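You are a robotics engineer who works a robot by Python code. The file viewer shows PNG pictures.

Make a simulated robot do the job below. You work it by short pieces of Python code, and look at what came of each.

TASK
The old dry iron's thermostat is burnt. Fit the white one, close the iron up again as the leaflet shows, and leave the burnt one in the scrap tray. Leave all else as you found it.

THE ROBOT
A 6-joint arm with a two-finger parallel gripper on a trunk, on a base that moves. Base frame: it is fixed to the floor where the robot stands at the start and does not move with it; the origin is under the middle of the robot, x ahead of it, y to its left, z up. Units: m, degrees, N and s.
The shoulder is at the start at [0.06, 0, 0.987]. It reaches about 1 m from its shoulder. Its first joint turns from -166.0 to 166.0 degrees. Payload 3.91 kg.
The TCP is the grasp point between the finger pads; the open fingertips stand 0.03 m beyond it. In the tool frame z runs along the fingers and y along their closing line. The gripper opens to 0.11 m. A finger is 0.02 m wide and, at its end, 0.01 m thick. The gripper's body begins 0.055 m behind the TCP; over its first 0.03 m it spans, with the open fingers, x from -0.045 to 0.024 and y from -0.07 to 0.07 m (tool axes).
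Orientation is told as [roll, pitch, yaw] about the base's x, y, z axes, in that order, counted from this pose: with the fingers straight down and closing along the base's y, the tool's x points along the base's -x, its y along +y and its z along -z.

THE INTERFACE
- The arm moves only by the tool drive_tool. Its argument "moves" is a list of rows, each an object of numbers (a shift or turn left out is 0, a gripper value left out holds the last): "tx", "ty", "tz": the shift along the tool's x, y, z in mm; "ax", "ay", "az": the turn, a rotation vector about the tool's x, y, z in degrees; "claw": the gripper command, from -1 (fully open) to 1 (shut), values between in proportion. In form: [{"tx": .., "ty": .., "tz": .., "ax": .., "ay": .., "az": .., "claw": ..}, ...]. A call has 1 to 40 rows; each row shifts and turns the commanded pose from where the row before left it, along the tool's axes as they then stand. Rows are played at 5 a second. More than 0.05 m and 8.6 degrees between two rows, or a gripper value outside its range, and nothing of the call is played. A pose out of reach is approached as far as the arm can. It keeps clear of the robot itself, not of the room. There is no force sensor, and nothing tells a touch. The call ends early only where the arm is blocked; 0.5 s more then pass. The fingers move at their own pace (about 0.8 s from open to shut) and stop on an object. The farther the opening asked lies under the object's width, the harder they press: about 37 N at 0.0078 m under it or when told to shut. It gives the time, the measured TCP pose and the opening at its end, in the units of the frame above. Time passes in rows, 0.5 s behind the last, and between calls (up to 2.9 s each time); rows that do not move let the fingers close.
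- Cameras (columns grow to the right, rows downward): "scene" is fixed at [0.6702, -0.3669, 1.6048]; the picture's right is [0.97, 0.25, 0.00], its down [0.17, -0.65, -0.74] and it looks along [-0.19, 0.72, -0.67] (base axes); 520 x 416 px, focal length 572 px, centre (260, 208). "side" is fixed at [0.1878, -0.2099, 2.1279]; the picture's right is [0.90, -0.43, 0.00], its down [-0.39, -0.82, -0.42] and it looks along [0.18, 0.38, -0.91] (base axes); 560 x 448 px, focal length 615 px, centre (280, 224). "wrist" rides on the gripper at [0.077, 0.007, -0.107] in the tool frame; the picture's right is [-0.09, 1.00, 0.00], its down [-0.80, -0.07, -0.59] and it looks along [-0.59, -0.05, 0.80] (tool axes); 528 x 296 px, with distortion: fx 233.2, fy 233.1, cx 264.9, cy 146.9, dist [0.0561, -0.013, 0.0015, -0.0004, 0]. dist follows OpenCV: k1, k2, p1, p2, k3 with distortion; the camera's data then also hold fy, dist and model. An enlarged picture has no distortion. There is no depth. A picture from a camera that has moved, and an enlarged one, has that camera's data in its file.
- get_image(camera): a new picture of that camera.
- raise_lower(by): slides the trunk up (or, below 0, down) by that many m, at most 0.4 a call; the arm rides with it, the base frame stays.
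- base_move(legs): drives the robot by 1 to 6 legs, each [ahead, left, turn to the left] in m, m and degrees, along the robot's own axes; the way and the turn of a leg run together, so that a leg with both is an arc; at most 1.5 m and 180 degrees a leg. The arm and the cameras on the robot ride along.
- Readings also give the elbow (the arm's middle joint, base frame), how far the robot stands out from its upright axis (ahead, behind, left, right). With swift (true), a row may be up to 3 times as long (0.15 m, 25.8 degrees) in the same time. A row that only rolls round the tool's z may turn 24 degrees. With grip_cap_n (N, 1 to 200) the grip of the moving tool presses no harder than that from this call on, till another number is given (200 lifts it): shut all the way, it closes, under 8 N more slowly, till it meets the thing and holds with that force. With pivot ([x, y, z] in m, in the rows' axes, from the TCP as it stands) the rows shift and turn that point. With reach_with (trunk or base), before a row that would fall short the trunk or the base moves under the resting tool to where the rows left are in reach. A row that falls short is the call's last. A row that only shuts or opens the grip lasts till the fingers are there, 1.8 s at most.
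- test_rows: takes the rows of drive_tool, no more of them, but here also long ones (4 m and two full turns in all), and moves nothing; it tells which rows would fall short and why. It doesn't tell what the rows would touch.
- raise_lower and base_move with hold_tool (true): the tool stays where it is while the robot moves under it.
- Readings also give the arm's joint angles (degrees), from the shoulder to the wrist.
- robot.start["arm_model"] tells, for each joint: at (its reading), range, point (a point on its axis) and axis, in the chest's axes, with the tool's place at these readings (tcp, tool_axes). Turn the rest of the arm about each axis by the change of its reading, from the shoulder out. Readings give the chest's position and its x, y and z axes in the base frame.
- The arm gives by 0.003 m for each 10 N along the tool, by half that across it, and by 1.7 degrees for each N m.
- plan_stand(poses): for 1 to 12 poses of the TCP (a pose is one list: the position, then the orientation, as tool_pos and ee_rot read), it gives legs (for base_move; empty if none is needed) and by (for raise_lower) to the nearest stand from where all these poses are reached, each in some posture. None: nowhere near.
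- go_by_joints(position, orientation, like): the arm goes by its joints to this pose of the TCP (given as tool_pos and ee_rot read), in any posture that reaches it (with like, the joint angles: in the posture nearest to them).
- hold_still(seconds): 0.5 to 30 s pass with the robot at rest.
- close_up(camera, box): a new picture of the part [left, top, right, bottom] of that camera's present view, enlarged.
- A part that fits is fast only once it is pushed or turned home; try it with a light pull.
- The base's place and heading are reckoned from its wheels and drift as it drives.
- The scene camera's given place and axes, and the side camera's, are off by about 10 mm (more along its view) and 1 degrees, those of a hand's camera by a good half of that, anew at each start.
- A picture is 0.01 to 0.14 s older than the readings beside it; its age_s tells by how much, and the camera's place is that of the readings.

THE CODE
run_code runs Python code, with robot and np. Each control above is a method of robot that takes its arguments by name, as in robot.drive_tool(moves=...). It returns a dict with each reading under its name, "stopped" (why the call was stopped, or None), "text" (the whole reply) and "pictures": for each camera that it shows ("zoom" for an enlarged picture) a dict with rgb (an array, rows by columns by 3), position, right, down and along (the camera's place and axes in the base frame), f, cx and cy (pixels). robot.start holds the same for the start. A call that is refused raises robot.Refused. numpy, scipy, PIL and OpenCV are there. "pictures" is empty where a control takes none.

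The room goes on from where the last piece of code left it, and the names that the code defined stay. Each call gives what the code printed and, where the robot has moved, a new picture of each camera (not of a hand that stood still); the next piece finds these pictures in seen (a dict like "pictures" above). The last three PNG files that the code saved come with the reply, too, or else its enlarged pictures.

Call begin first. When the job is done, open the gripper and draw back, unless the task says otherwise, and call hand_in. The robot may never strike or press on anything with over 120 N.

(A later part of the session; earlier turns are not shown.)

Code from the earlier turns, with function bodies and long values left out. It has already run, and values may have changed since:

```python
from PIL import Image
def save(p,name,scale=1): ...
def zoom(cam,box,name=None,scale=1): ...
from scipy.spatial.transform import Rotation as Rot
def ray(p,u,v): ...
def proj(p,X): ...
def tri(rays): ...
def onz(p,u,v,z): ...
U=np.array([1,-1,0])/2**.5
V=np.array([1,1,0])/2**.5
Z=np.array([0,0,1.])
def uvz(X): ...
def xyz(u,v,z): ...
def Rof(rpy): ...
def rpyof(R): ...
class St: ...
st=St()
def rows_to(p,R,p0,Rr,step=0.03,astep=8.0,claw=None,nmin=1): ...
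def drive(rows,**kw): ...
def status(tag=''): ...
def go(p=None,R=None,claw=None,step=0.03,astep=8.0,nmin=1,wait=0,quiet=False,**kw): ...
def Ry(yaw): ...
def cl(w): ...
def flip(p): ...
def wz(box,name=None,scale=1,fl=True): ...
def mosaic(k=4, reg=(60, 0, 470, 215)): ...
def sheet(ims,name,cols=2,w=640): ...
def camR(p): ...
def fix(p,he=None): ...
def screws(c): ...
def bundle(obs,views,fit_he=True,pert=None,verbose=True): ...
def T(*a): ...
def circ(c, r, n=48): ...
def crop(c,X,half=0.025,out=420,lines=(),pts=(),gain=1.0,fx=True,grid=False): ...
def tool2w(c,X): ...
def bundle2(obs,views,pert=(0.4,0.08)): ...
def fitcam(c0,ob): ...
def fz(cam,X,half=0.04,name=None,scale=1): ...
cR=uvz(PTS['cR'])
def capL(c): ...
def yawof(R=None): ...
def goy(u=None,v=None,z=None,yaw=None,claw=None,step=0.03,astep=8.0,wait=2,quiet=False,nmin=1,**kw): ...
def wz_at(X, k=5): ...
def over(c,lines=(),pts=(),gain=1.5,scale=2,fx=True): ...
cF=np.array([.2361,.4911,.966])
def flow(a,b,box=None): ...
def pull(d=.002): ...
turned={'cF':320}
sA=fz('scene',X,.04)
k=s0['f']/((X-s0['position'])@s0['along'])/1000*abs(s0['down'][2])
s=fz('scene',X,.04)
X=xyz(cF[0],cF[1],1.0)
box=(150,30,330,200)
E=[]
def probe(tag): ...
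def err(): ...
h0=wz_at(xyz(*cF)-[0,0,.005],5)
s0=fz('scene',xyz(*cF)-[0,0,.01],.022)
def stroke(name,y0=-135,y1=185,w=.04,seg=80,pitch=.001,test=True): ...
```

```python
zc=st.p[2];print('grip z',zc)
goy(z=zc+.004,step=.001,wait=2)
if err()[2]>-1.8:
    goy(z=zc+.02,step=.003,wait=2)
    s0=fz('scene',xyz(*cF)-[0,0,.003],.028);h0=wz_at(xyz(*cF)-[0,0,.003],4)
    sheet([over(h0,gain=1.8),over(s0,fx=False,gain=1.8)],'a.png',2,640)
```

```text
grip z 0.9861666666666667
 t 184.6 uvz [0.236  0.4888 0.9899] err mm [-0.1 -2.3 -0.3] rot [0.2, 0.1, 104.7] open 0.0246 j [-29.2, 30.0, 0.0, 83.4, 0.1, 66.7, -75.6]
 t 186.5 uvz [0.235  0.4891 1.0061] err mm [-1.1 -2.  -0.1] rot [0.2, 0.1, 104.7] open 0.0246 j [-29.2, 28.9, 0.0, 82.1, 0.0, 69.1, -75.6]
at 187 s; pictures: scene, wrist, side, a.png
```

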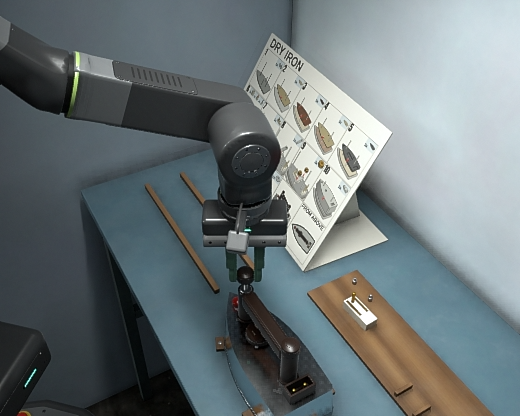

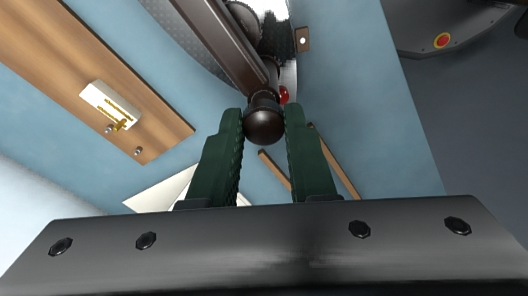

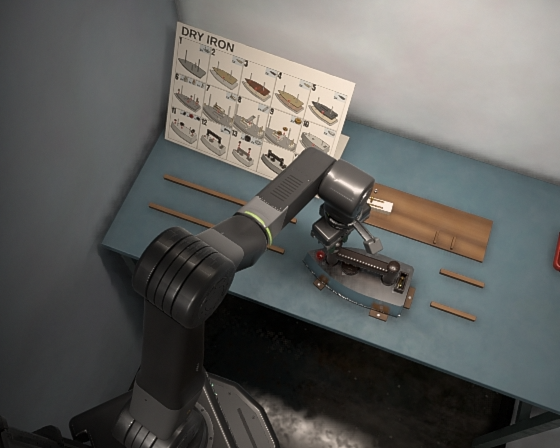

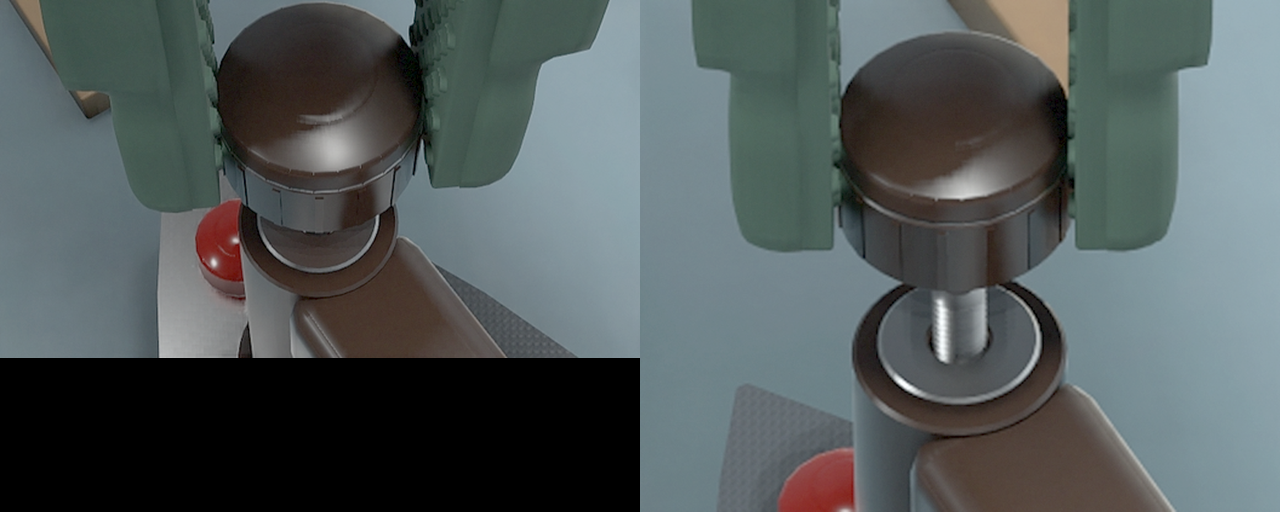

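```python
REC={'cF':dict(uv=(.2361,.4911),z=zc,yaw=105,turn=1520)}
goy(z=1.03,step=.01,quiet=True)
goy(.383,.648,1.03,45,quiet=True)
goy(z=.89,step=.02)
goy(z=.874,step=.005)
def touch(zmin,d=.001,show=True):
    out=[];prev=st.last['tool_pos'][2];n=0
    while st.p[2]-d>zmin-1e-9:
        goy(z=st.p[2]-d,wait=1,quiet=True);z=st.last['tool_pos'][2];out.append((round(st.p[2],4),z))
        n=n+1 if prev-z<0.25*d else 0
        prev=z
        if n>=2: break
    if show: print(out)
    return n>=2
print(touch(.862));status()
h0=wz_at(st.p-[0,0,.03],4);s0=fz('scene',st.p-[0,0,.03],.035)
sheet([over(h0,gain=1.5),over(s0,fx=False,gain=1.5)],'a.png',2,560)
```

```text
t 191.7 uvz [0.3816 0.6476 0.8889] err mm [-1.4 -0.4 -1.1] rot [0.1, 0.2, 45.2] open 0.0246 j [-21.1, 61.4, 0.0, 43.5, 0.0, 75.2, -24.1]
 t 193.0 uvz [0.3833 0.647  0.8726] err mm [ 0.3 -1.  -1.4] rot [0.1, 0.2, 45.2] open 0.0246 j [-21.0, 62.6, 0.0, 43.8, 0.0, 73.7, -24.2]
[(np.float64(0.873), 0.8727), (np.float64(0.872), 0.8718), (np.float64(0.871), 0.8702), (np.float64(0.87), 0.8698), (np.float64(0.869), 0.8697), (np.float64(0.868), 0.8681), (np.float64(0.867), 0.8658), (np.float64(0.866), 0.866), (np.float64(0.865), 0.8655), (np.float64(0.864), 0.8624), (np.float64(0.863), 0.863), (np.float64(0.862), 0.8618)]
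False
 t 199.5 uvz [0.3825 0.6466 0.8618] err mm [-0.5 -1.4 -0.2] rot [0.1, 0.2, 45.2] open 0.0246 j [-21.0, 63.3, 0.0, 44.5, 0.0, 72.4, -24.2]
at 200 s; pictures: scene, wrist, side, a.png
```

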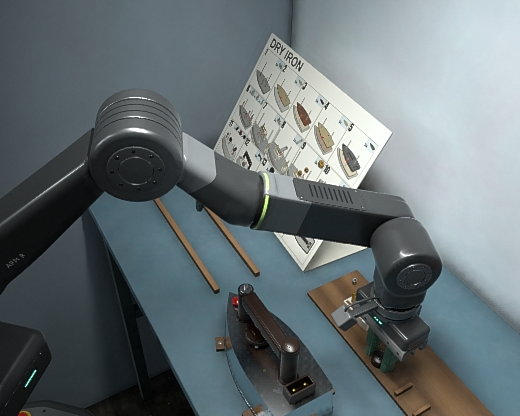

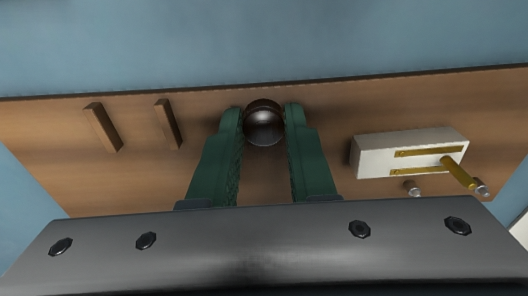

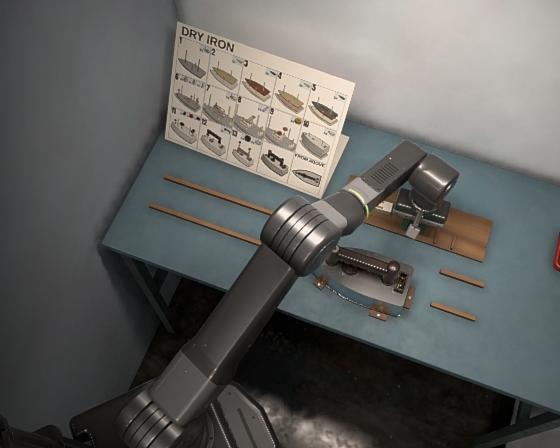

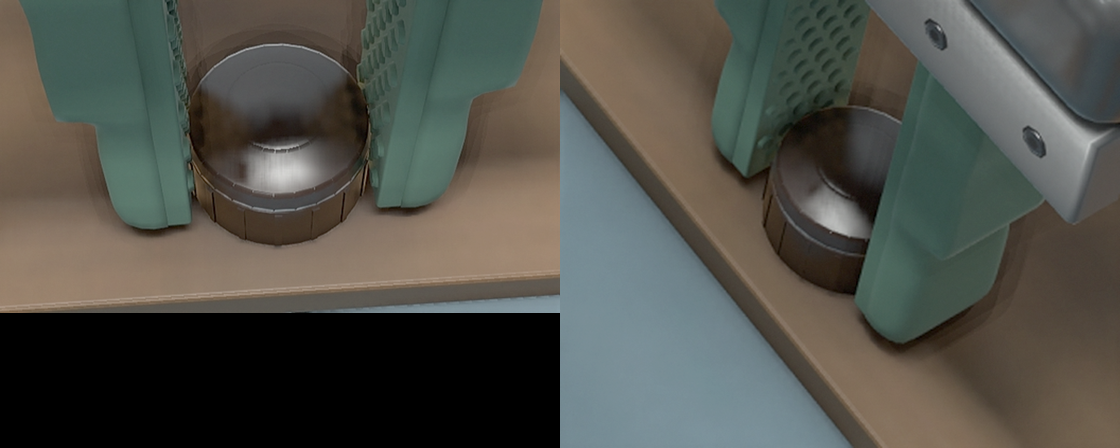

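```python
def touch(zmin,d=.001,show=True):
    out=[];prev=st.last['tool_pos'][2];n=0
    while st.p[2]-d>zmin-1e-9:
        goy(z=st.p[2]-d,wait=1,quiet=True);z=st.last['tool_pos'][2];out.append((round(float(st.p[2]),4),z))
        n=n+1 if abs(prev-z)<0.25*d else 0
        prev=z
        if n>=2: break
    if show: print(out)
    return n>=2
print(touch(.855));status()
```

```text
[(0.861, 0.8618), (0.86, 0.8618)]
True
 t 200.5 uvz [0.3823 0.6467 0.8618] err mm [-0.7 -1.3  1.8] rot [0.1, 0.2, 45.2] open 0.0246 j [-21.0, 63.3, 0.0, 44.4, 0.0, 72.3, -24.2]
at 201 s; pictures: scene, wrist, side
```

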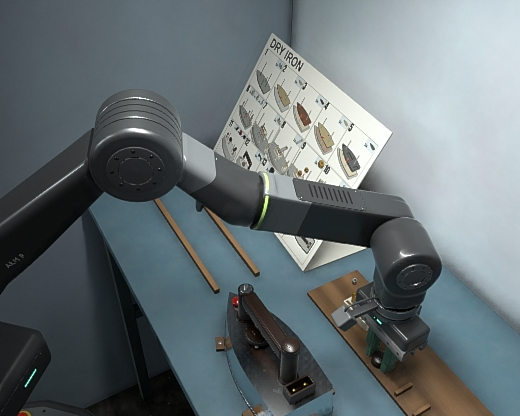

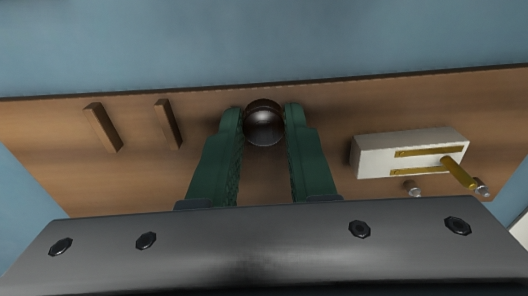

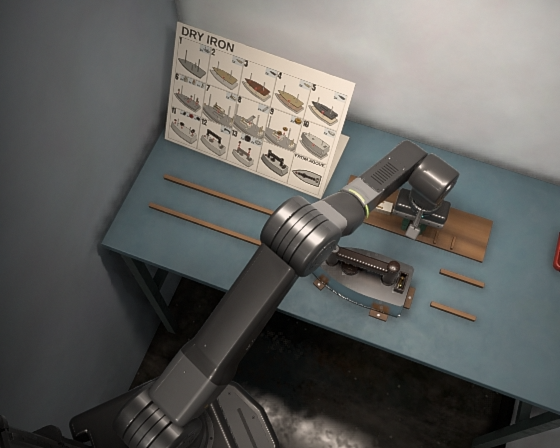

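```python
goy(z=.862,quiet=True)
goy(claw=cl(.04),wait=4)
REC['cF']['rest']=(.383,.648,.8625,45)
goy(z=.90,step=.01)
goy(z=1.03)
goy(cR[0],cR[1],1.03,45)
goy(z=1.005,wait=3)
h1=wz_at(xyz(*cR)-[0,0,.008],4)
goy(yaw=-135,wait=3,astep=16)
h2=wz_at(xyz(*cR)-[0,0,.008],4)
sheet([over(h1,capL(cR)),over(h2,capL(cR))],'a.png',2,640)
```

```text
t 202.8 uvz [0.3819 0.6479 0.8617] err mm [-1.1 -0.1 -0.3] rot [0.1, 0.3, 45.2] open 0.0405 j [-21.0, 63.3, 0.0, 44.3, 0.0, 72.5, -24.2]
 t 204.1 uvz [0.3823 0.6481 0.9006] err mm [-0.7  0.1  0.6] rot [0.1, 0.3, 45.2] open 0.0405 j [-21.0, 61.0, 0.0, 42.6, 0.0, 76.6, -24.2]
 t 205.6 uvz [0.3836 0.6471 1.0313] err mm [ 0.6 -0.9  1.3] rot [0.1, 0.3, 45.2] open 0.0405 j [-20.9, 55.9, 0.0, 31.2, 0.0, 93.0, -24.3]
 t 208.1 uvz [0.3608 0.4886 1.0303] err mm [-0.9  0.4  0.3] rot [0.1, 0.3, 45.2] open 0.0405 j [-16.2, 34.8, 0.0, 68.7, 0.0, 76.7, -29.0]
 t 209.0 uvz [0.362  0.4861 1.0035] err mm [ 0.4 -2.2 -1.5] rot [0.1, 0.3, 45.2] open 0.0405 j [-16.1, 36.2, 0.0, 71.0, 0.0, 73.1, -29.1]
 t 212.1 uvz [0.3601 0.4874 1.0047] err mm [-1.5 -0.8 -0.3] rot [-0.1, -0.2, -134.7] open 0.0405 j [-16.3, 36.0, 0.0, 71.1, 0.0, 73.0, 151.0]
at 212 s; pictures: scene, wrist, side, a.png
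```

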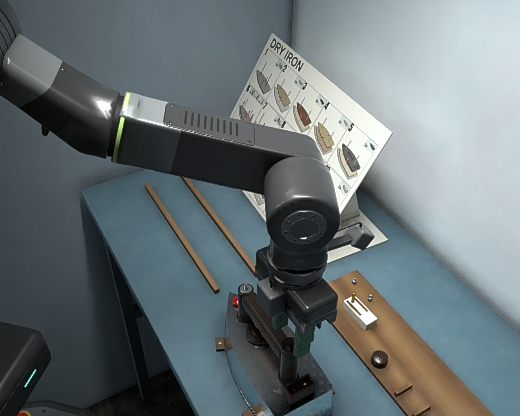

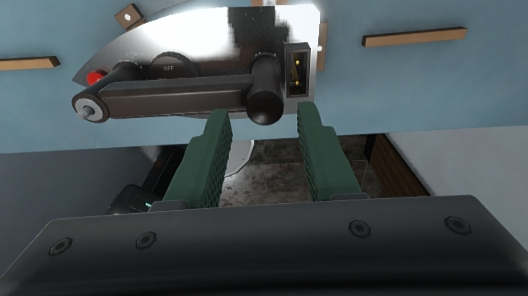

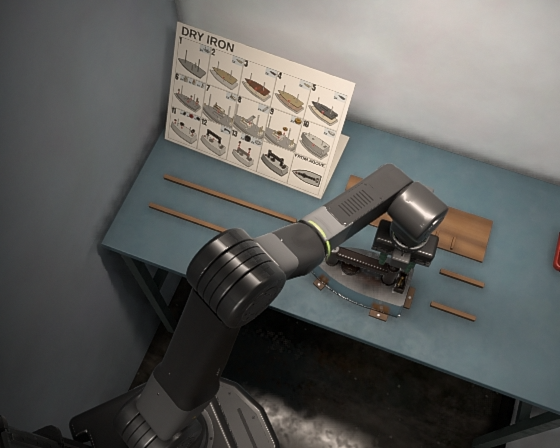

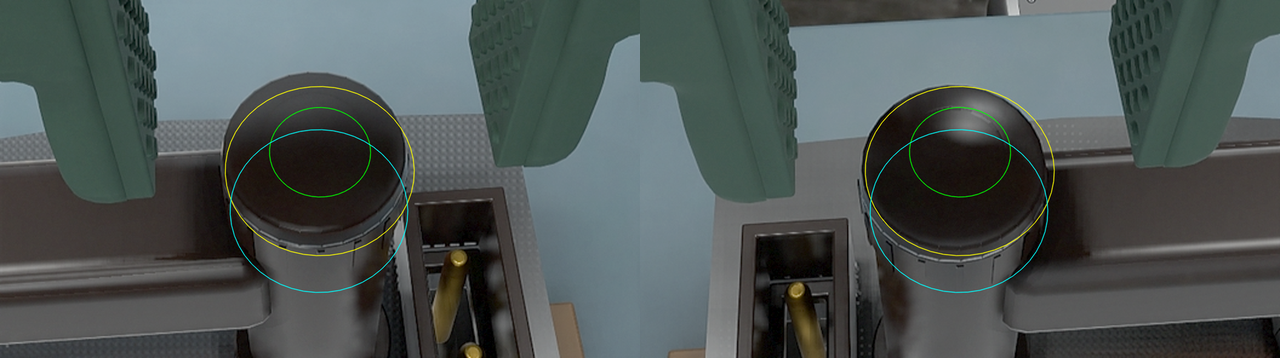

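```python
cR=np.array([.3616,.4891,.966])
goy(cR[0],cR[1],.982,step=.01)
turned['cR']=0
for i in range(4): stroke('cR',seg=320,test=False)
free=stroke('cR',seg=40);status()
s0=fz('scene',xyz(*cR)-[0,0,.003],.028);h0=wz_at(xyz(*cR)-[0,0,.003],4)
sheet([over(h0,gain=1.8),over(s0,fx=False,gain=1.8)],'a.png',2,500)
```

```text
t 213.2 uvz [0.3596 0.4888 0.9817] err mm [-2.  -0.3 -0.3] rot [-0.1, -0.2, -134.7] open 0.0405 j [-16.4, 37.5, 0.0, 72.7, 0.0, 69.9, 151.1]
free err [-2.  -0.3  0. ]
cR 320 open 0.025 [-0.3  0.4 -0.5] free err [-1.3  0.3 -2.1]
cR 640 open 0.0245 [-0.6  0.3 -1. ] free err [-2.4 -0.6 -3.8]
cR 960 open 0.025 [-0.9 -1.3 -1.2] free err [-1.3 -0.1 -3.3]
cR 1280 open 0.0249 [-0.3 -1.5 -3.5] free err [-1.2  0.1 -4.2]
cR 1320 open 0.0246 [-1.   0.3 -3.8] pull: rose 0.0 back 0.0 of 2.0
cR 1360 open 0.0246 [-1.2 -1.4 -3.9] pull: rose 0.0 back 0.0 of 2.0
cR 1400 open 0.0246 [-1.  -1.8 -3.8] pull: rose 0.0 back 0.0 of 2.0
cR 1440 open 0.0246 [-0.4 -0.8 -5. ] pull: rose 0.0 back 0.0 of 2.0
cR 1480 open 0.0246 [-1.3 -1.6 -4.4] pull: rose 1.5 back 0.4 of 2.0
 t 284.5 uvz [0.3606 0.4866 0.9821] err mm [-1.  -2.5 -4. ] rot [0.2, 0.4, 65.2] open 0.0246 j [-16.3, 37.6, 0.0, 72.4, -0.1, 70.3, -48.9]
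at 285 s; pictures: scene, wrist, side, a.png
```

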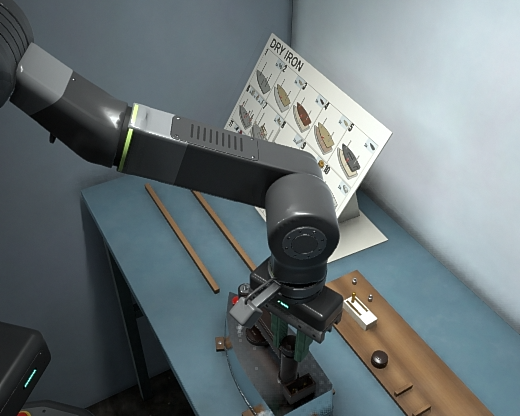

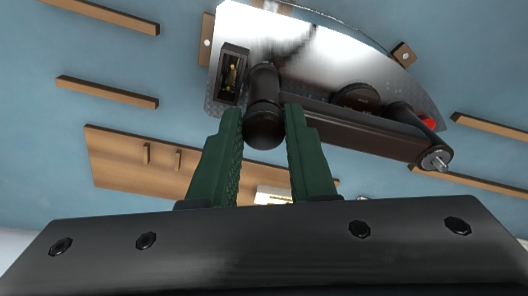

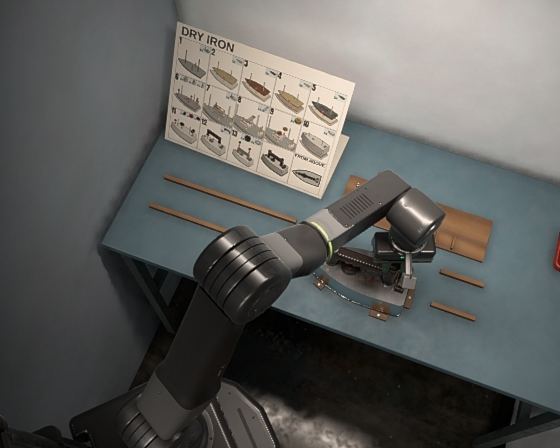

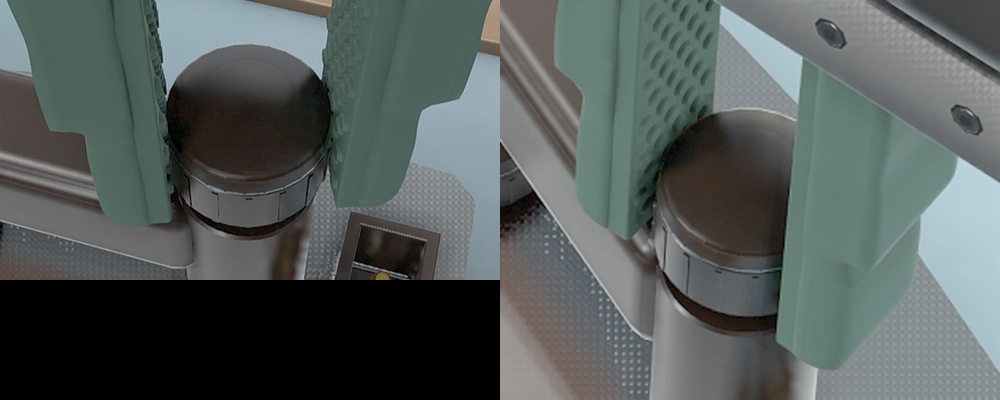

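```python
st.p=st.p+[0,0,-.0041]
goy(claw=cl(.04),wait=3,quiet=True)
goy(z=.9862,step=.002)
goy(claw=1,wait=5)
goy(z=.990,step=.001)
goy(z=1.03,step=.005)
REC['cR']=dict(uv=(.3616,.4891),z=.9862,yaw=65,turn=1480)
def mz():
    zs=[]
    for d in (.003,-.003,.003,-.003):
        drive([{'tz':d*1000},{'tx':0},{'tx':0}]);zs.append(st.last['tool_pos'][2]+(d if d>0 else 0))
    return round(np.mean(zs),4)
print(mz())
for k in range(3): drive([{'tz':-0.04}]*40)
print('120 x 0.04 no roll',mz())
drive([{'tz':-0.14,'az':3.0}]*20+[{'tz':-0.14,'az':-3.0}]*20)
print('40 x 0.14 with roll 3',mz())
drive([{'tz':-0.14,'az':10.0}]*10+[{'tz':-0.14,'az':-10.0}]*10+[{'tz':-0.14,'az':10.0}]*10+[{'tz':-0.14,'az':-10.0}]*10)
print('40 x 0.14 with roll 10',mz())
```

```text
t 286.8 uvz [0.3607 0.4888 0.9867] err mm [-0.9 -0.3  0.5] rot [-0.1, 0.2, 65.2] open 0.0406 j [-16.4, 37.2, 0.0, 72.5, -0.1, 70.2, -48.8]
 t 288.8 uvz [0.3606 0.489  0.9871] err mm [-1.  -0.1  0.9] rot [-0.1, 0.2, 65.2] open 0.0245 j [-16.4, 37.2, 0.0, 72.4, -0.2, 70.4, -48.8]
 t 290.1 uvz [0.3609 0.4888 0.9891] err mm [-0.7 -0.3 -0.9] rot [-0.1, 0.2, 65.2] open 0.0245 j [-16.4, 37.0, 0.0, 72.1, -0.2, 70.8, -48.8]
 t 292.2 uvz [0.3619 0.4879 1.03  ] err mm [ 0.3 -1.2  0. ] rot [-0.1, 0.2, 65.2] open 0.0245 j [-16.3, 34.9, 0.0, 68.7, -0.2, 76.4, -48.9]
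1.0303
120 x 0.04 no roll 1.0299
40 x 0.14 with roll 3 1.0338
40 x 0.14 with roll 10 1.0379
at 345 s; pictures: scene, wrist, side
```

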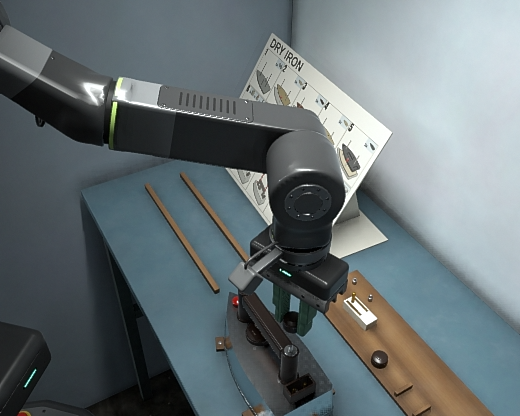

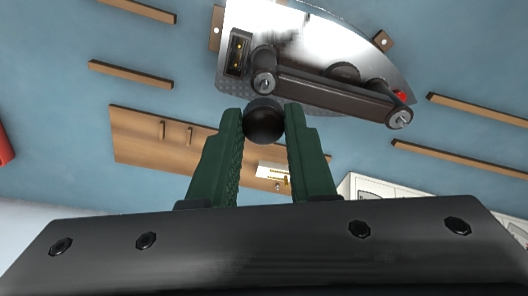

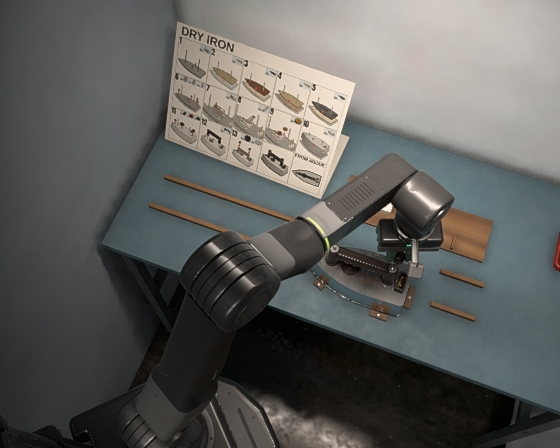

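```python
st.p=st.p+[0,0,.008]
def mkrows(way,claw=None):
    # way: list of (p,R); rounds to 0.1 with carry-over; updates st.p/st.R to the rounded pose
    rows=[];p=st.p.copy();R=st.R.copy()
    for pn,Rn in way:
        t=np.round(R.T@(pn-p)*1000,1);a=np.round(Rot.from_matrix(R.T@Rn).as_rotvec(degrees=True),1)
        r=dict(tx=float(t[0]),ty=float(t[1]),tz=float(t[2]),ax=float(a[0]),ay=float(a[1]),az=float(a[2]))
        if claw is not None: r['claw']=float(claw)
        rows.append(r);p=p+R@t/1000;R=R@Rot.from_rotvec(a,degrees=True).as_matrix()
    st.p,st.R=p,R
    return rows
st.tilt=np.eye(3)
def RY(yaw): return st.tilt@Ry(yaw)
ERR=[]
def goy(u=None,v=None,z=None,yaw=None,claw=None,step=0.03,astep=8.0,wait=2,quiet=False,nmin=1,**kw):
    c=uvz(st.p);tgt=xyz(c[0] if u is None else u,c[1] if v is None else v,c[2] if z is None else z)
    y1=st.yaw if yaw is None else yaw;p0=st.p.copy()
    if np.linalg.norm(tgt-p0)>1e-4: astep=min(astep,8.0)
    n=int(max(nmin,np.ceil(np.linalg.norm(tgt-p0)/step-1e-6),np.ceil(abs(y1-st.yaw)/astep-1e-6)))
    way=[(p0+(tgt-p0)*i/n,RY(st.yaw+(y1-st.yaw)*i/n)) for i in range(1,n+1)]
    rows=mkrows(way,claw)+[{'tx':0.0}]*wait
    st.yaw=y1
    if claw is not None: st.claw=claw
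    o=drive(rows,**kw)
    if o['stopped']: st.yaw=y1+((o['ee_rot'][2]-y1+180)%360-180)
    if not quiet: status()
    return o
def status(tag=''):
    o=st.last; p=np.array(o['tool_pos'])
    print(tag,'t',o['time'],'aim',uvz(st.p),st.yaw,'err',np.round(uvz(p-st.p)*1000,1),'rot',o['ee_rot'],'open',o['opening'])
def sync(n=12,apply=True,amp=.004):
    c=uvz(st.p);y=st.yaw;E=[];A=[];rng=np.random.default_rng(int(st.last['time']*10))
    for i in range(n):
        d=rng.normal(size=3);d=d/np.linalg.norm(d)*amp;d[2]=abs(d[2])
        if i%2: d[:2]=-dl[:2]
        dl=d
        goy(*(c+d),yaw=y+(2 if i%2 else -2),quiet=True,wait=1);E.append(np.array(st.last['tool_pos'])-st.p);A.append(Rot.from_matrix(Rof(st.last['ee_rot'])@st.R.T).as_rotvec(degrees=True))
    e=np.mean(E,0);a=np.mean(A,0);print('sync',np.round(uvz(e)*1000,2),'sd',np.round(np.std(E,0)*1000,2),'rot',np.round(a,2),np.round(np.std(A,0),2))
    if apply: st.p=st.p+e;st.R=Rot.from_rotvec(a,degrees=True).as_matrix()@st.R
    goy(*c,yaw=y,quiet=True)
sync(24)
sync(12,False)
```

```text
sync [-0.58 -0.72  0.24] sd [0.81 0.67 0.72] rot [-0.16  0.09  0.02] [0.1  0.14 0.16]
sync [-0.26 -0.37 -0.57] sd [0.89 0.77 0.56] rot [ 0.04 -0.04  0.03] [0.1  0.16 0.14]
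at 371 s; pictures: scene, wrist, side
```

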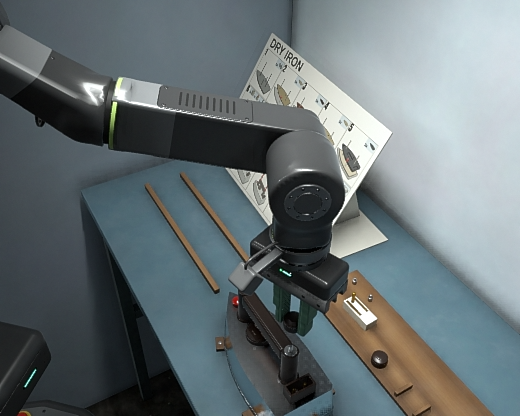

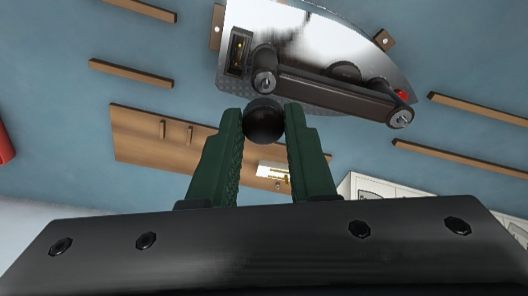

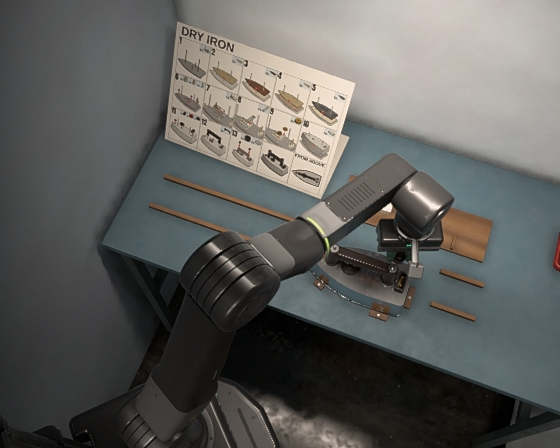

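```python
st.p=st.p+xyz(-.0001,-.00015,-.0002)
goy(.383,.690,1.03,45,quiet=True)
goy(z=.89,step=.02,quiet=True)
goy(z=.867,step=.005)
print(touch(.857));status()
```

```text
t 376.3 aim [0.3831 0.69   0.867 ] 45 err [-1.7  1.1  0.1] rot [-0.1, 0.0, 45.3] open 0.0245
[(0.866, 0.8671), (0.865, 0.8649), (0.864, 0.8643), (0.863, 0.8636), (0.862, 0.8627), (0.861, 0.8609), (0.86, 0.8615), (0.859, 0.8615), (0.858, 0.8615)]
True
 t 381.0 aim [0.383 0.69  0.858] 45 err [-1.1  0.6  3.5] rot [-0.1, 0.0, 45.3] open 0.0245
at 381 s; pictures: scene, wrist, side
```

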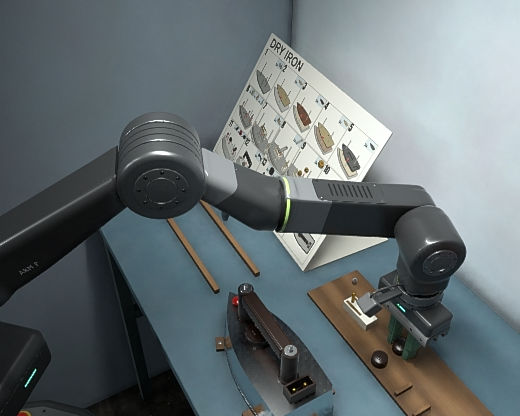

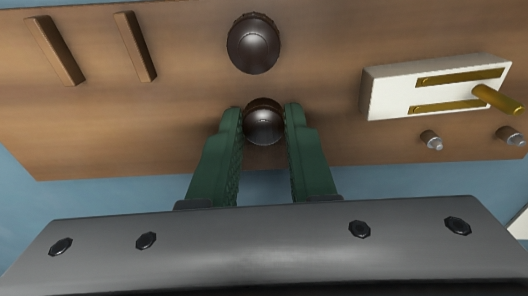

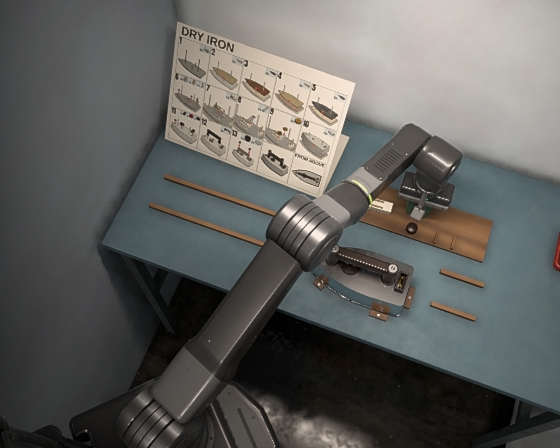

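```python
goy(z=.8615,quiet=True)
goy(claw=cl(.04),wait=4,quiet=True)
REC['cR']['rest']=(.383,.690,.8617,45)
goy(z=.90,step=.01,quiet=True)
goy(z=1.02,quiet=True)
W={}
goy(cR[0],cR[1],1.02,45,quiet=True)
for nm,c in (('R',cR),('F',cF)):
    goy(c[0],c[1],1.02,quiet=True)
    for y in ((45,135,-45) if nm=='R' else (-45,45,135)):
        goy(yaw=y,astep=16,quiet=True);goy(z=1.003,step=.01,wait=3,quiet=True);W[nm,y]=wz_at(xyz(c[0],c[1],.952),6);goy(z=1.01,quiet=True,wait=0)
def wL(c,zt=.9485): return [circ([c[0],c[1],zt],.009),circ([c[0],c[1],zt-.0015],.012),circ([c[0],c[1],.962],.0015)]
sheet([crop(W[n,y],xyz(*(cR if n=='R' else cF)[:2],.952),half=.0165,out=420,lines=wL(cR if n=='R' else cF),gain=1.6) for n in 'RF' for y in (45,135,-45)],'a.png',3,420)
s0=fz('scene',xyz(cR[0],cR[1],.952),.022,'b.png',1.5)
```

```text
at 411 s; pictures: scene, wrist, side, a.png, b.png
```

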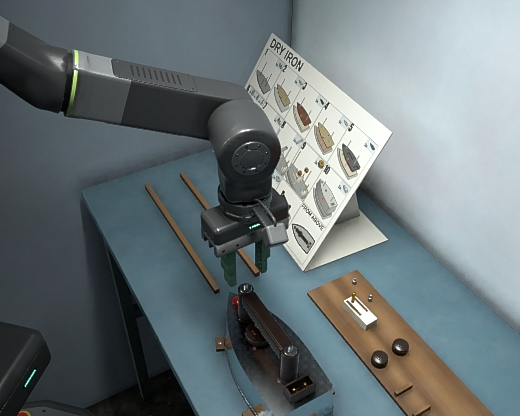

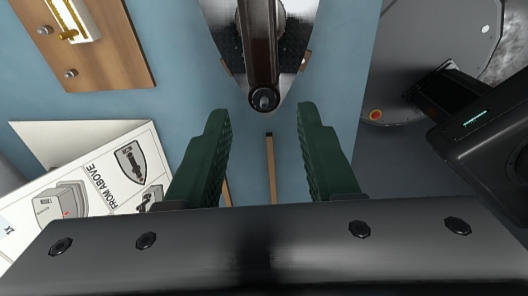

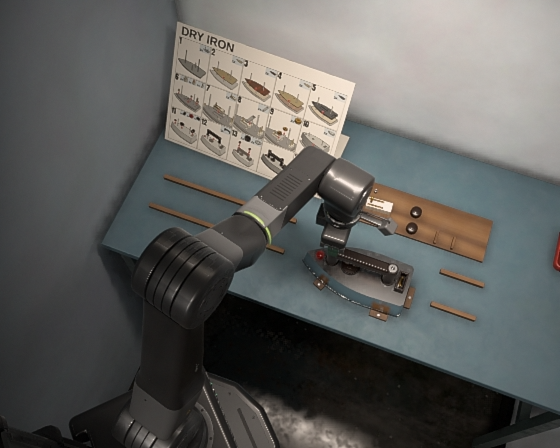

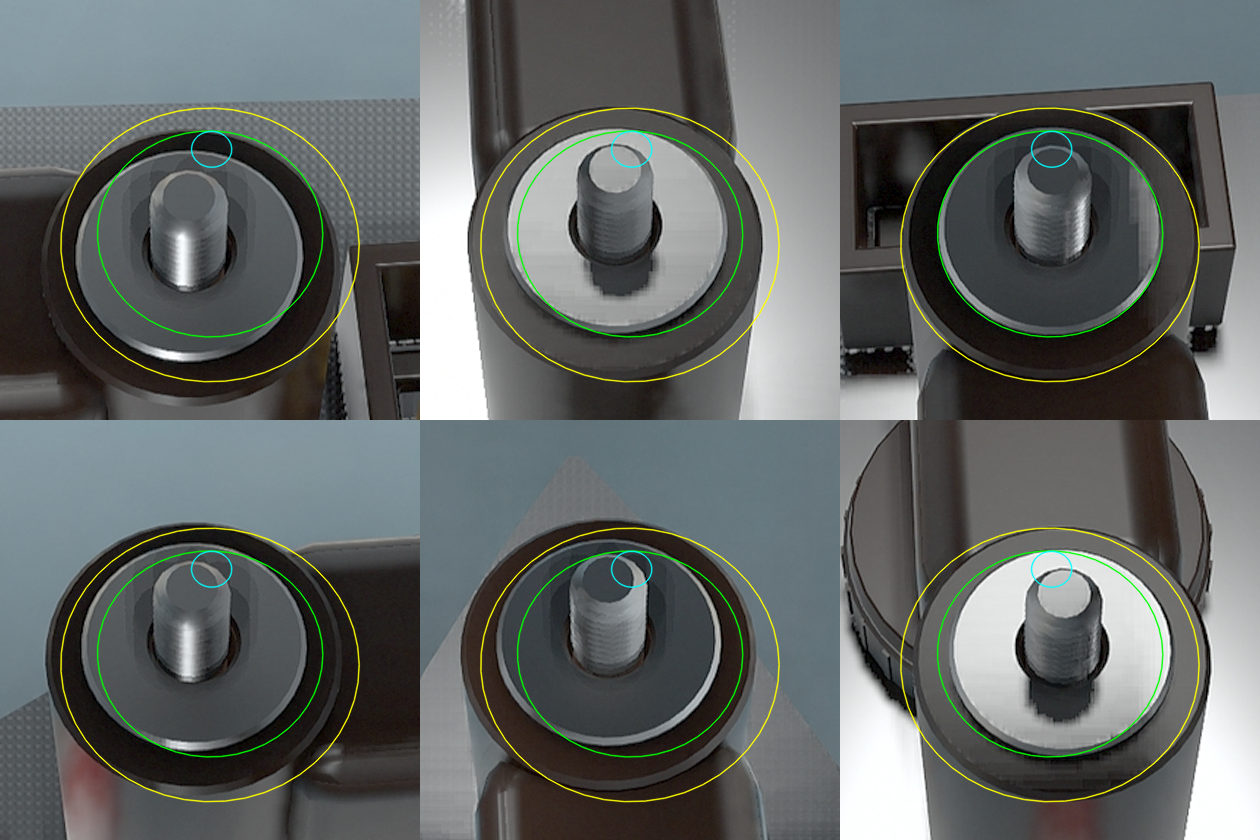

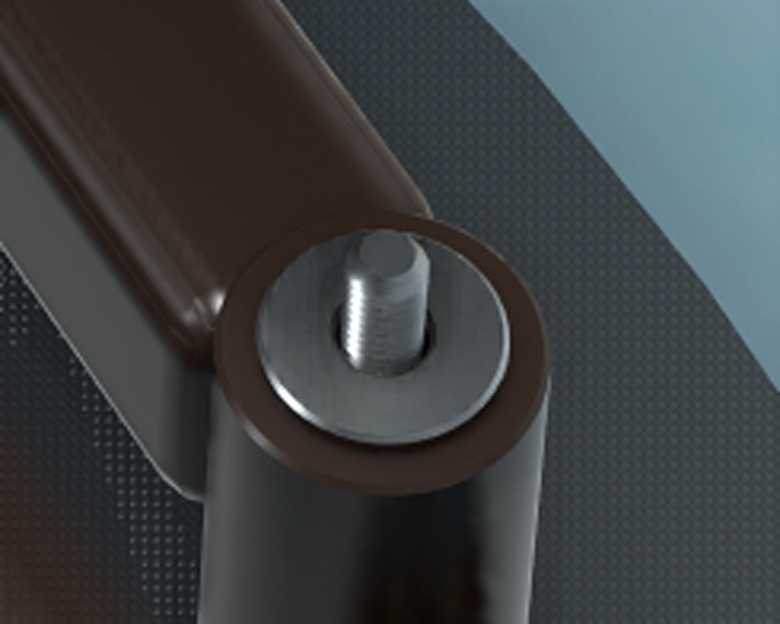

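```python
goy(yaw=45,astep=16,quiet=True);goy(z=1.003,step=.01,wait=3,quiet=True)
def shots():
    a=wz([219,70,307,119.3]);b=fz('scene',xyz(cF[0],cF[1],.995),.05);return a,b
a0,b0=shots();sheet([a0,b0],'a.png',2,520)
print(a0['f'],b0['f'])
```

```text
1402.3 3425.6
at 414 s; pictures: scene, wrist, side, a.png
```

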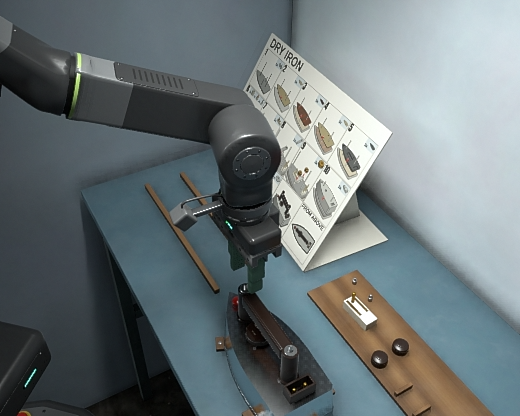

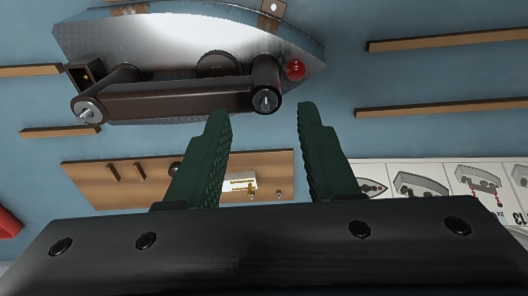

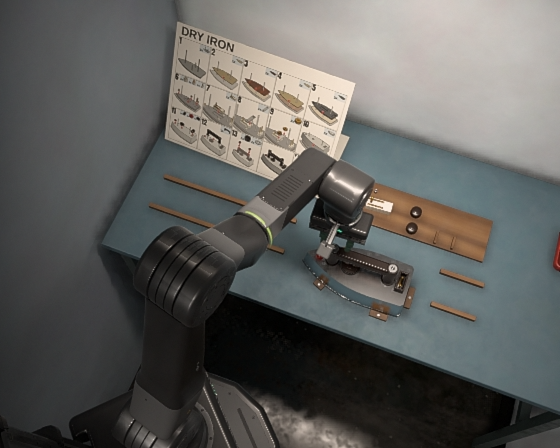

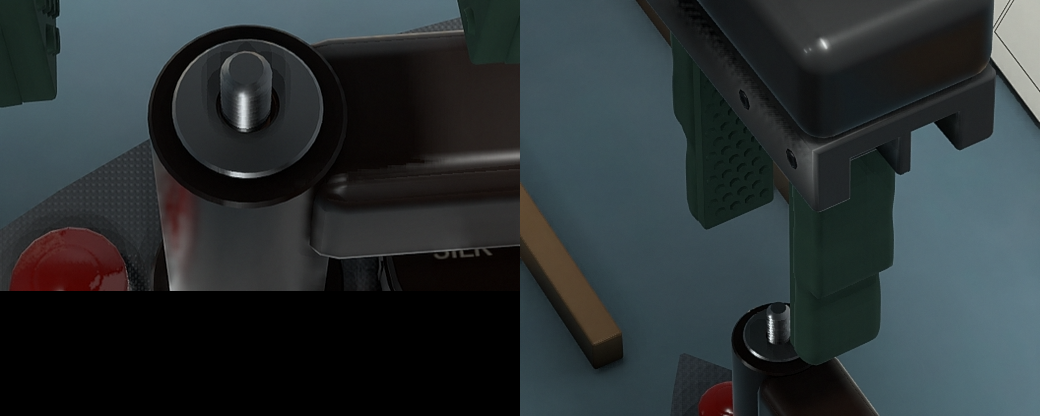

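```python
a0,b0=shots();p0=st.p.copy();m0=np.array(st.last['tool_pos'])
Xw=xyz(cF[0],cF[1],.9485);Xf=st.p+st.R@np.array([0,-.025,.01])
qa=fix(a0)
J=np.zeros((4,3))
for i,e in enumerate((U,V,Z)):
    J[:2,i]=proj(qa,Xw-e*.001)-proj(qa,Xw);J[2:,i]=proj(b0,Xf+e*.001)-proj(b0,Xf)
def true_d():
    a,b=shots();f=np.r_[flow(a0,a,(170,35,330,185))[:2],flow(b0,b,(275,215,385,310))[:2]]
    return np.linalg.lstsq(J,f,rcond=None)[0]
LOG=[]
def stepm(d):
    c=uvz(st.p)+np.array(d)/1000;goy(*c,wait=2,quiet=True);t=true_d();cm=uvz(st.p-p0)*1000
    LOG.append((cm,t,uvz(np.array(st.last['tool_pos'])-p0)*1000));print(np.round(cm,1),'true-cmd',np.round(t-cm,2),'read-cmd',np.round(LOG[-1][2]-cm,1))
for d in [(.5,0,0)]*5+[(-.5,0,0)]*5+[(0,.5,0)]*5+[(0,-.5,0)]*5+[(0,0,-.5)]*5+[(0,0,.5)]*5+[(0,0,0)]*2: stepm(d)
save(dict(rgb=np.zeros((8,8,3),np.uint8)),'a.png')
```

```text
[ 0.5  0.  -0. ] true-cmd [-0.53  0.05  0.09] read-cmd [ 0.2  0.1 -0.9]
[ 1.  0. -0.] true-cmd [-0.47 -0.22 -0.67] read-cmd [-0.4 -0.8  0.2]
[ 1.5  0.  -0. ] true-cmd [-1.01 -0.22 -0.65] read-cmd [-1.  -0.8  0.2]
[ 2.  0. -0.] true-cmd [-0.43  0.36 -0.28] read-cmd [-1.3 -0.8 -0.9]
[ 2.5  0.  -0. ] true-cmd [-0.96  0.36 -0.29] read-cmd [-1.8 -0.8 -0.9]
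[ 2.  0. -0.] true-cmd [-0.45  0.36 -0.28] read-cmd [-1.3 -0.8 -0.9]
[ 1.5  0.  -0. ] true-cmd [ 0.03  0.37 -0.29] read-cmd [-0.8 -0.8 -0.9]
[ 1.  0. -0.] true-cmd [-0.66 -0.09 -0.54] read-cmd [-1.3  0.4  0.9]
[ 0.5  0.  -0. ] true-cmd [-0.73  0.19 -0.51] read-cmd [-1.3  0.6  1.1]
[0. 0. 0.] true-cmd [-0.19  0.19 -0.52] read-cmd [-0.8  0.5  1.1]
[-0.   0.5  0. ] true-cmd [-0.59 -0.07 -0.19] read-cmd [-1.3 -1.5 -0.2]
[-0.  1.  0.] true-cmd [-0.55 -0.59 -0.21] read-cmd [-1.2 -2.  -0.2]
[-0.   1.5  0. ] true-cmd [-0.44  0.02  0.16] read-cmd [-0.8 -0.2  0.1]
[-0.  2.  0.] true-cmd [-0.43 -0.52  0.15] read-cmd [-0.8 -0.8  0.1]
[-0.   2.5  0. ] true-cmd [-0.29  0.15  0.48] read-cmd [-1.3 -0.4 -0.3]
[-0.  2.  0.] true-cmd [-0.28  0.6   0.43] read-cmd [-1.3  0.1 -0.3]
[-0.   1.5  0. ] true-cmd [-0.27 -0.1  -0.32] read-cmd [-0.3 -0.4 -0.2]
[-0.  1.  0.] true-cmd [ 0.26  0.15 -0.02] read-cmd [0.2 2.3 0. ]
[-0.   0.5  0. ] true-cmd [ 0.22  0.65 -0.04] read-cmd [ 0.2  2.8 -0.1]
[0. 0. 0.] true-cmd [ 0.23  1.15 -0.04] read-cmd [ 0.2  3.3 -0.1]
[-0.   0.  -0.5] true-cmd [-0.68  0.54 -0.34] read-cmd [-1.7  0.9  1.3]
[-0.  0. -1.] true-cmd [-0.64  0.53  0.21] read-cmd [-1.6  0.9  1.9]
[-0.   0.  -1.5] true-cmd [-1.04  0.76 -0.01] read-cmd [-1.8  1.7  1.1]
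[-0.  0. -2.] true-cmd [-0.49  0.45 -0.18] read-cmd [-0.4  0.4  0.6]
[-0.   0.  -2.5] true-cmd [-0.89  0.68 -0.43] read-cmd [-1.  0.  0.]
[-0.  0. -2.] true-cmd [-0.31  0.41 -0.65] read-cmd [-0.4  0.3 -0.2]
[-0.   0.  -1.5] true-cmd [-0.34  0.43 -1.13] read-cmd [-0.5  0.4 -0.7]
[-0.  0. -1.] true-cmd [-0.49  0.47 -0.19] read-cmd [-0.2 -0.8  1. ]
[-0.   0.  -0.5] true-cmd [-0.29  0.42 -0.54] read-cmd [-0.2 -0.8  0.6]
[0. 0. 0.] true-cmd [-0.31  0.42 -1.05] read-cmd [-0.2 -0.8  0. ]
[0. 0. 0.] true-cmd [-0.29  0.41 -1.06] read-cmd [-0.2 -0.8  0. ]
[0. 0. 0.] true-cmd [-0.31  0.42 -1.06] read-cmd [-0.2 -0.8  0. ]
at 436 s; pictures: scene, wrist, side, a.png
```

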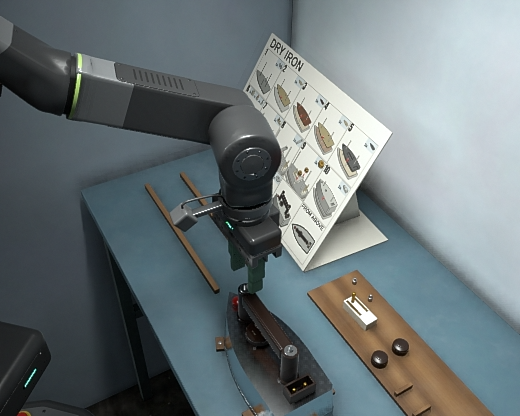

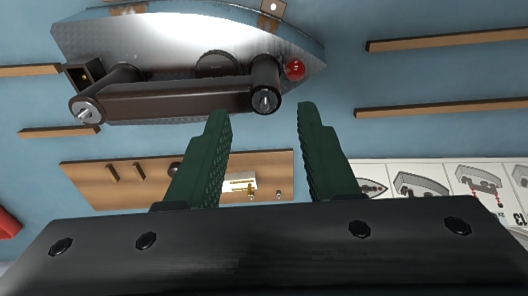

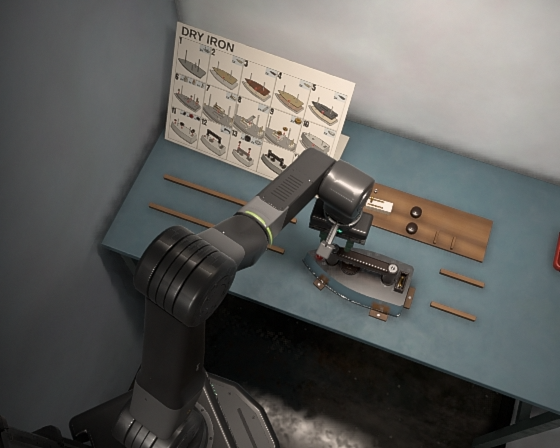

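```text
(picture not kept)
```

```python
sF=np.array([.2354,.4903]);sR=np.array([.3610,.4880])
goy(sF[0],sF[1],1.003,105,claw=cl(.0215),wait=4)
goy(z=.982,step=.005,wait=2)
def look(X,k=5,half=.025,lines=(),name='a.png',cam='scene',gain=1.6,w=640):
    h=wz_at(X,k);s=fz(cam,X,half);ho=over(h,lines,gain=gain);so=over(s,fx=False,gain=gain)
    hh=int(w*.75)
    A=Image.fromarray(ho['rgb']);B=Image.fromarray(so['rgb'])
    A=A.resize((int(A.width*hh/A.height),hh),Image.LANCZOS);B=B.resize((int(B.width*hh/B.height),hh),Image.LANCZOS)
    S=Image.new('RGB',(A.width+B.width,hh));S.paste(A,(0,0));S.paste(B,(A.width,0));S.save(name);return h,s
h,s=look(xyz(sF[0],sF[1],.95),6,.02,wL(sF)[:2])
```

```text
t 438.7 aim [0.2354 0.4903 1.003 ] 105 err [-2.7  1.  -0.3] rot [0.1, -0.1, 104.8] open 0.0213
 t 440.2 aim [0.2354 0.4903 0.982 ] 105 err [-2.2  0.3 -0.2] rot [0.1, -0.1, 104.8] open 0.0213
at 440 s; pictures: scene, wrist, side, a.png
```

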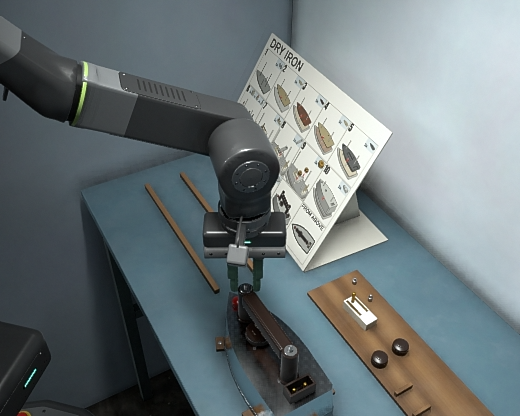

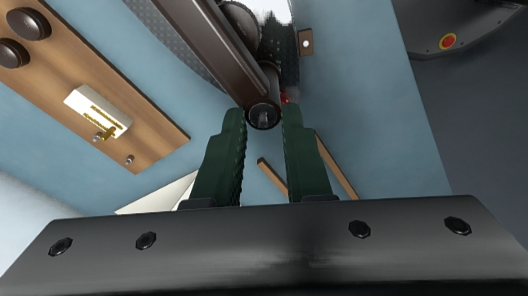

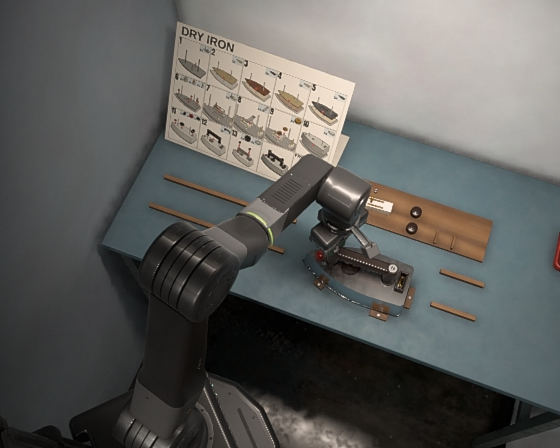

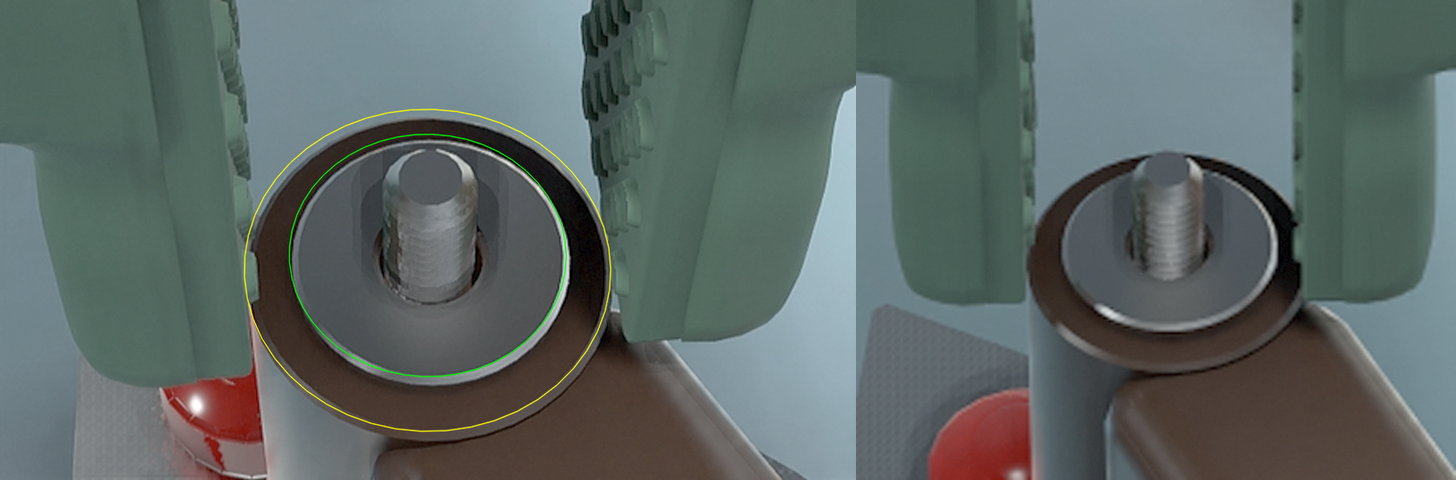

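```python
goy(claw=cl(.020),wait=5)
print(touch(.974,d=.0012));status()
h,s=look(xyz(sF[0],sF[1],.95),6,.02)
```

```text
t 441.8 aim [0.2354 0.4903 0.982 ] 105 err [-2.5  0.6 -0.4] rot [0.3, 0.0, 105.0] open 0.0204
[(0.9808, 0.9812), (0.9796, 0.9792), (0.9784, 0.9781), (0.9772, 0.978), (0.976, 0.978)]
True
 t 444.4 aim [0.2354 0.4903 0.976 ] 105 err [-2.2  0.2  2. ] rot [0.2, 0.0, 105.0] open 0.0204
at 444 s; pictures: scene, wrist, side, a.png
```

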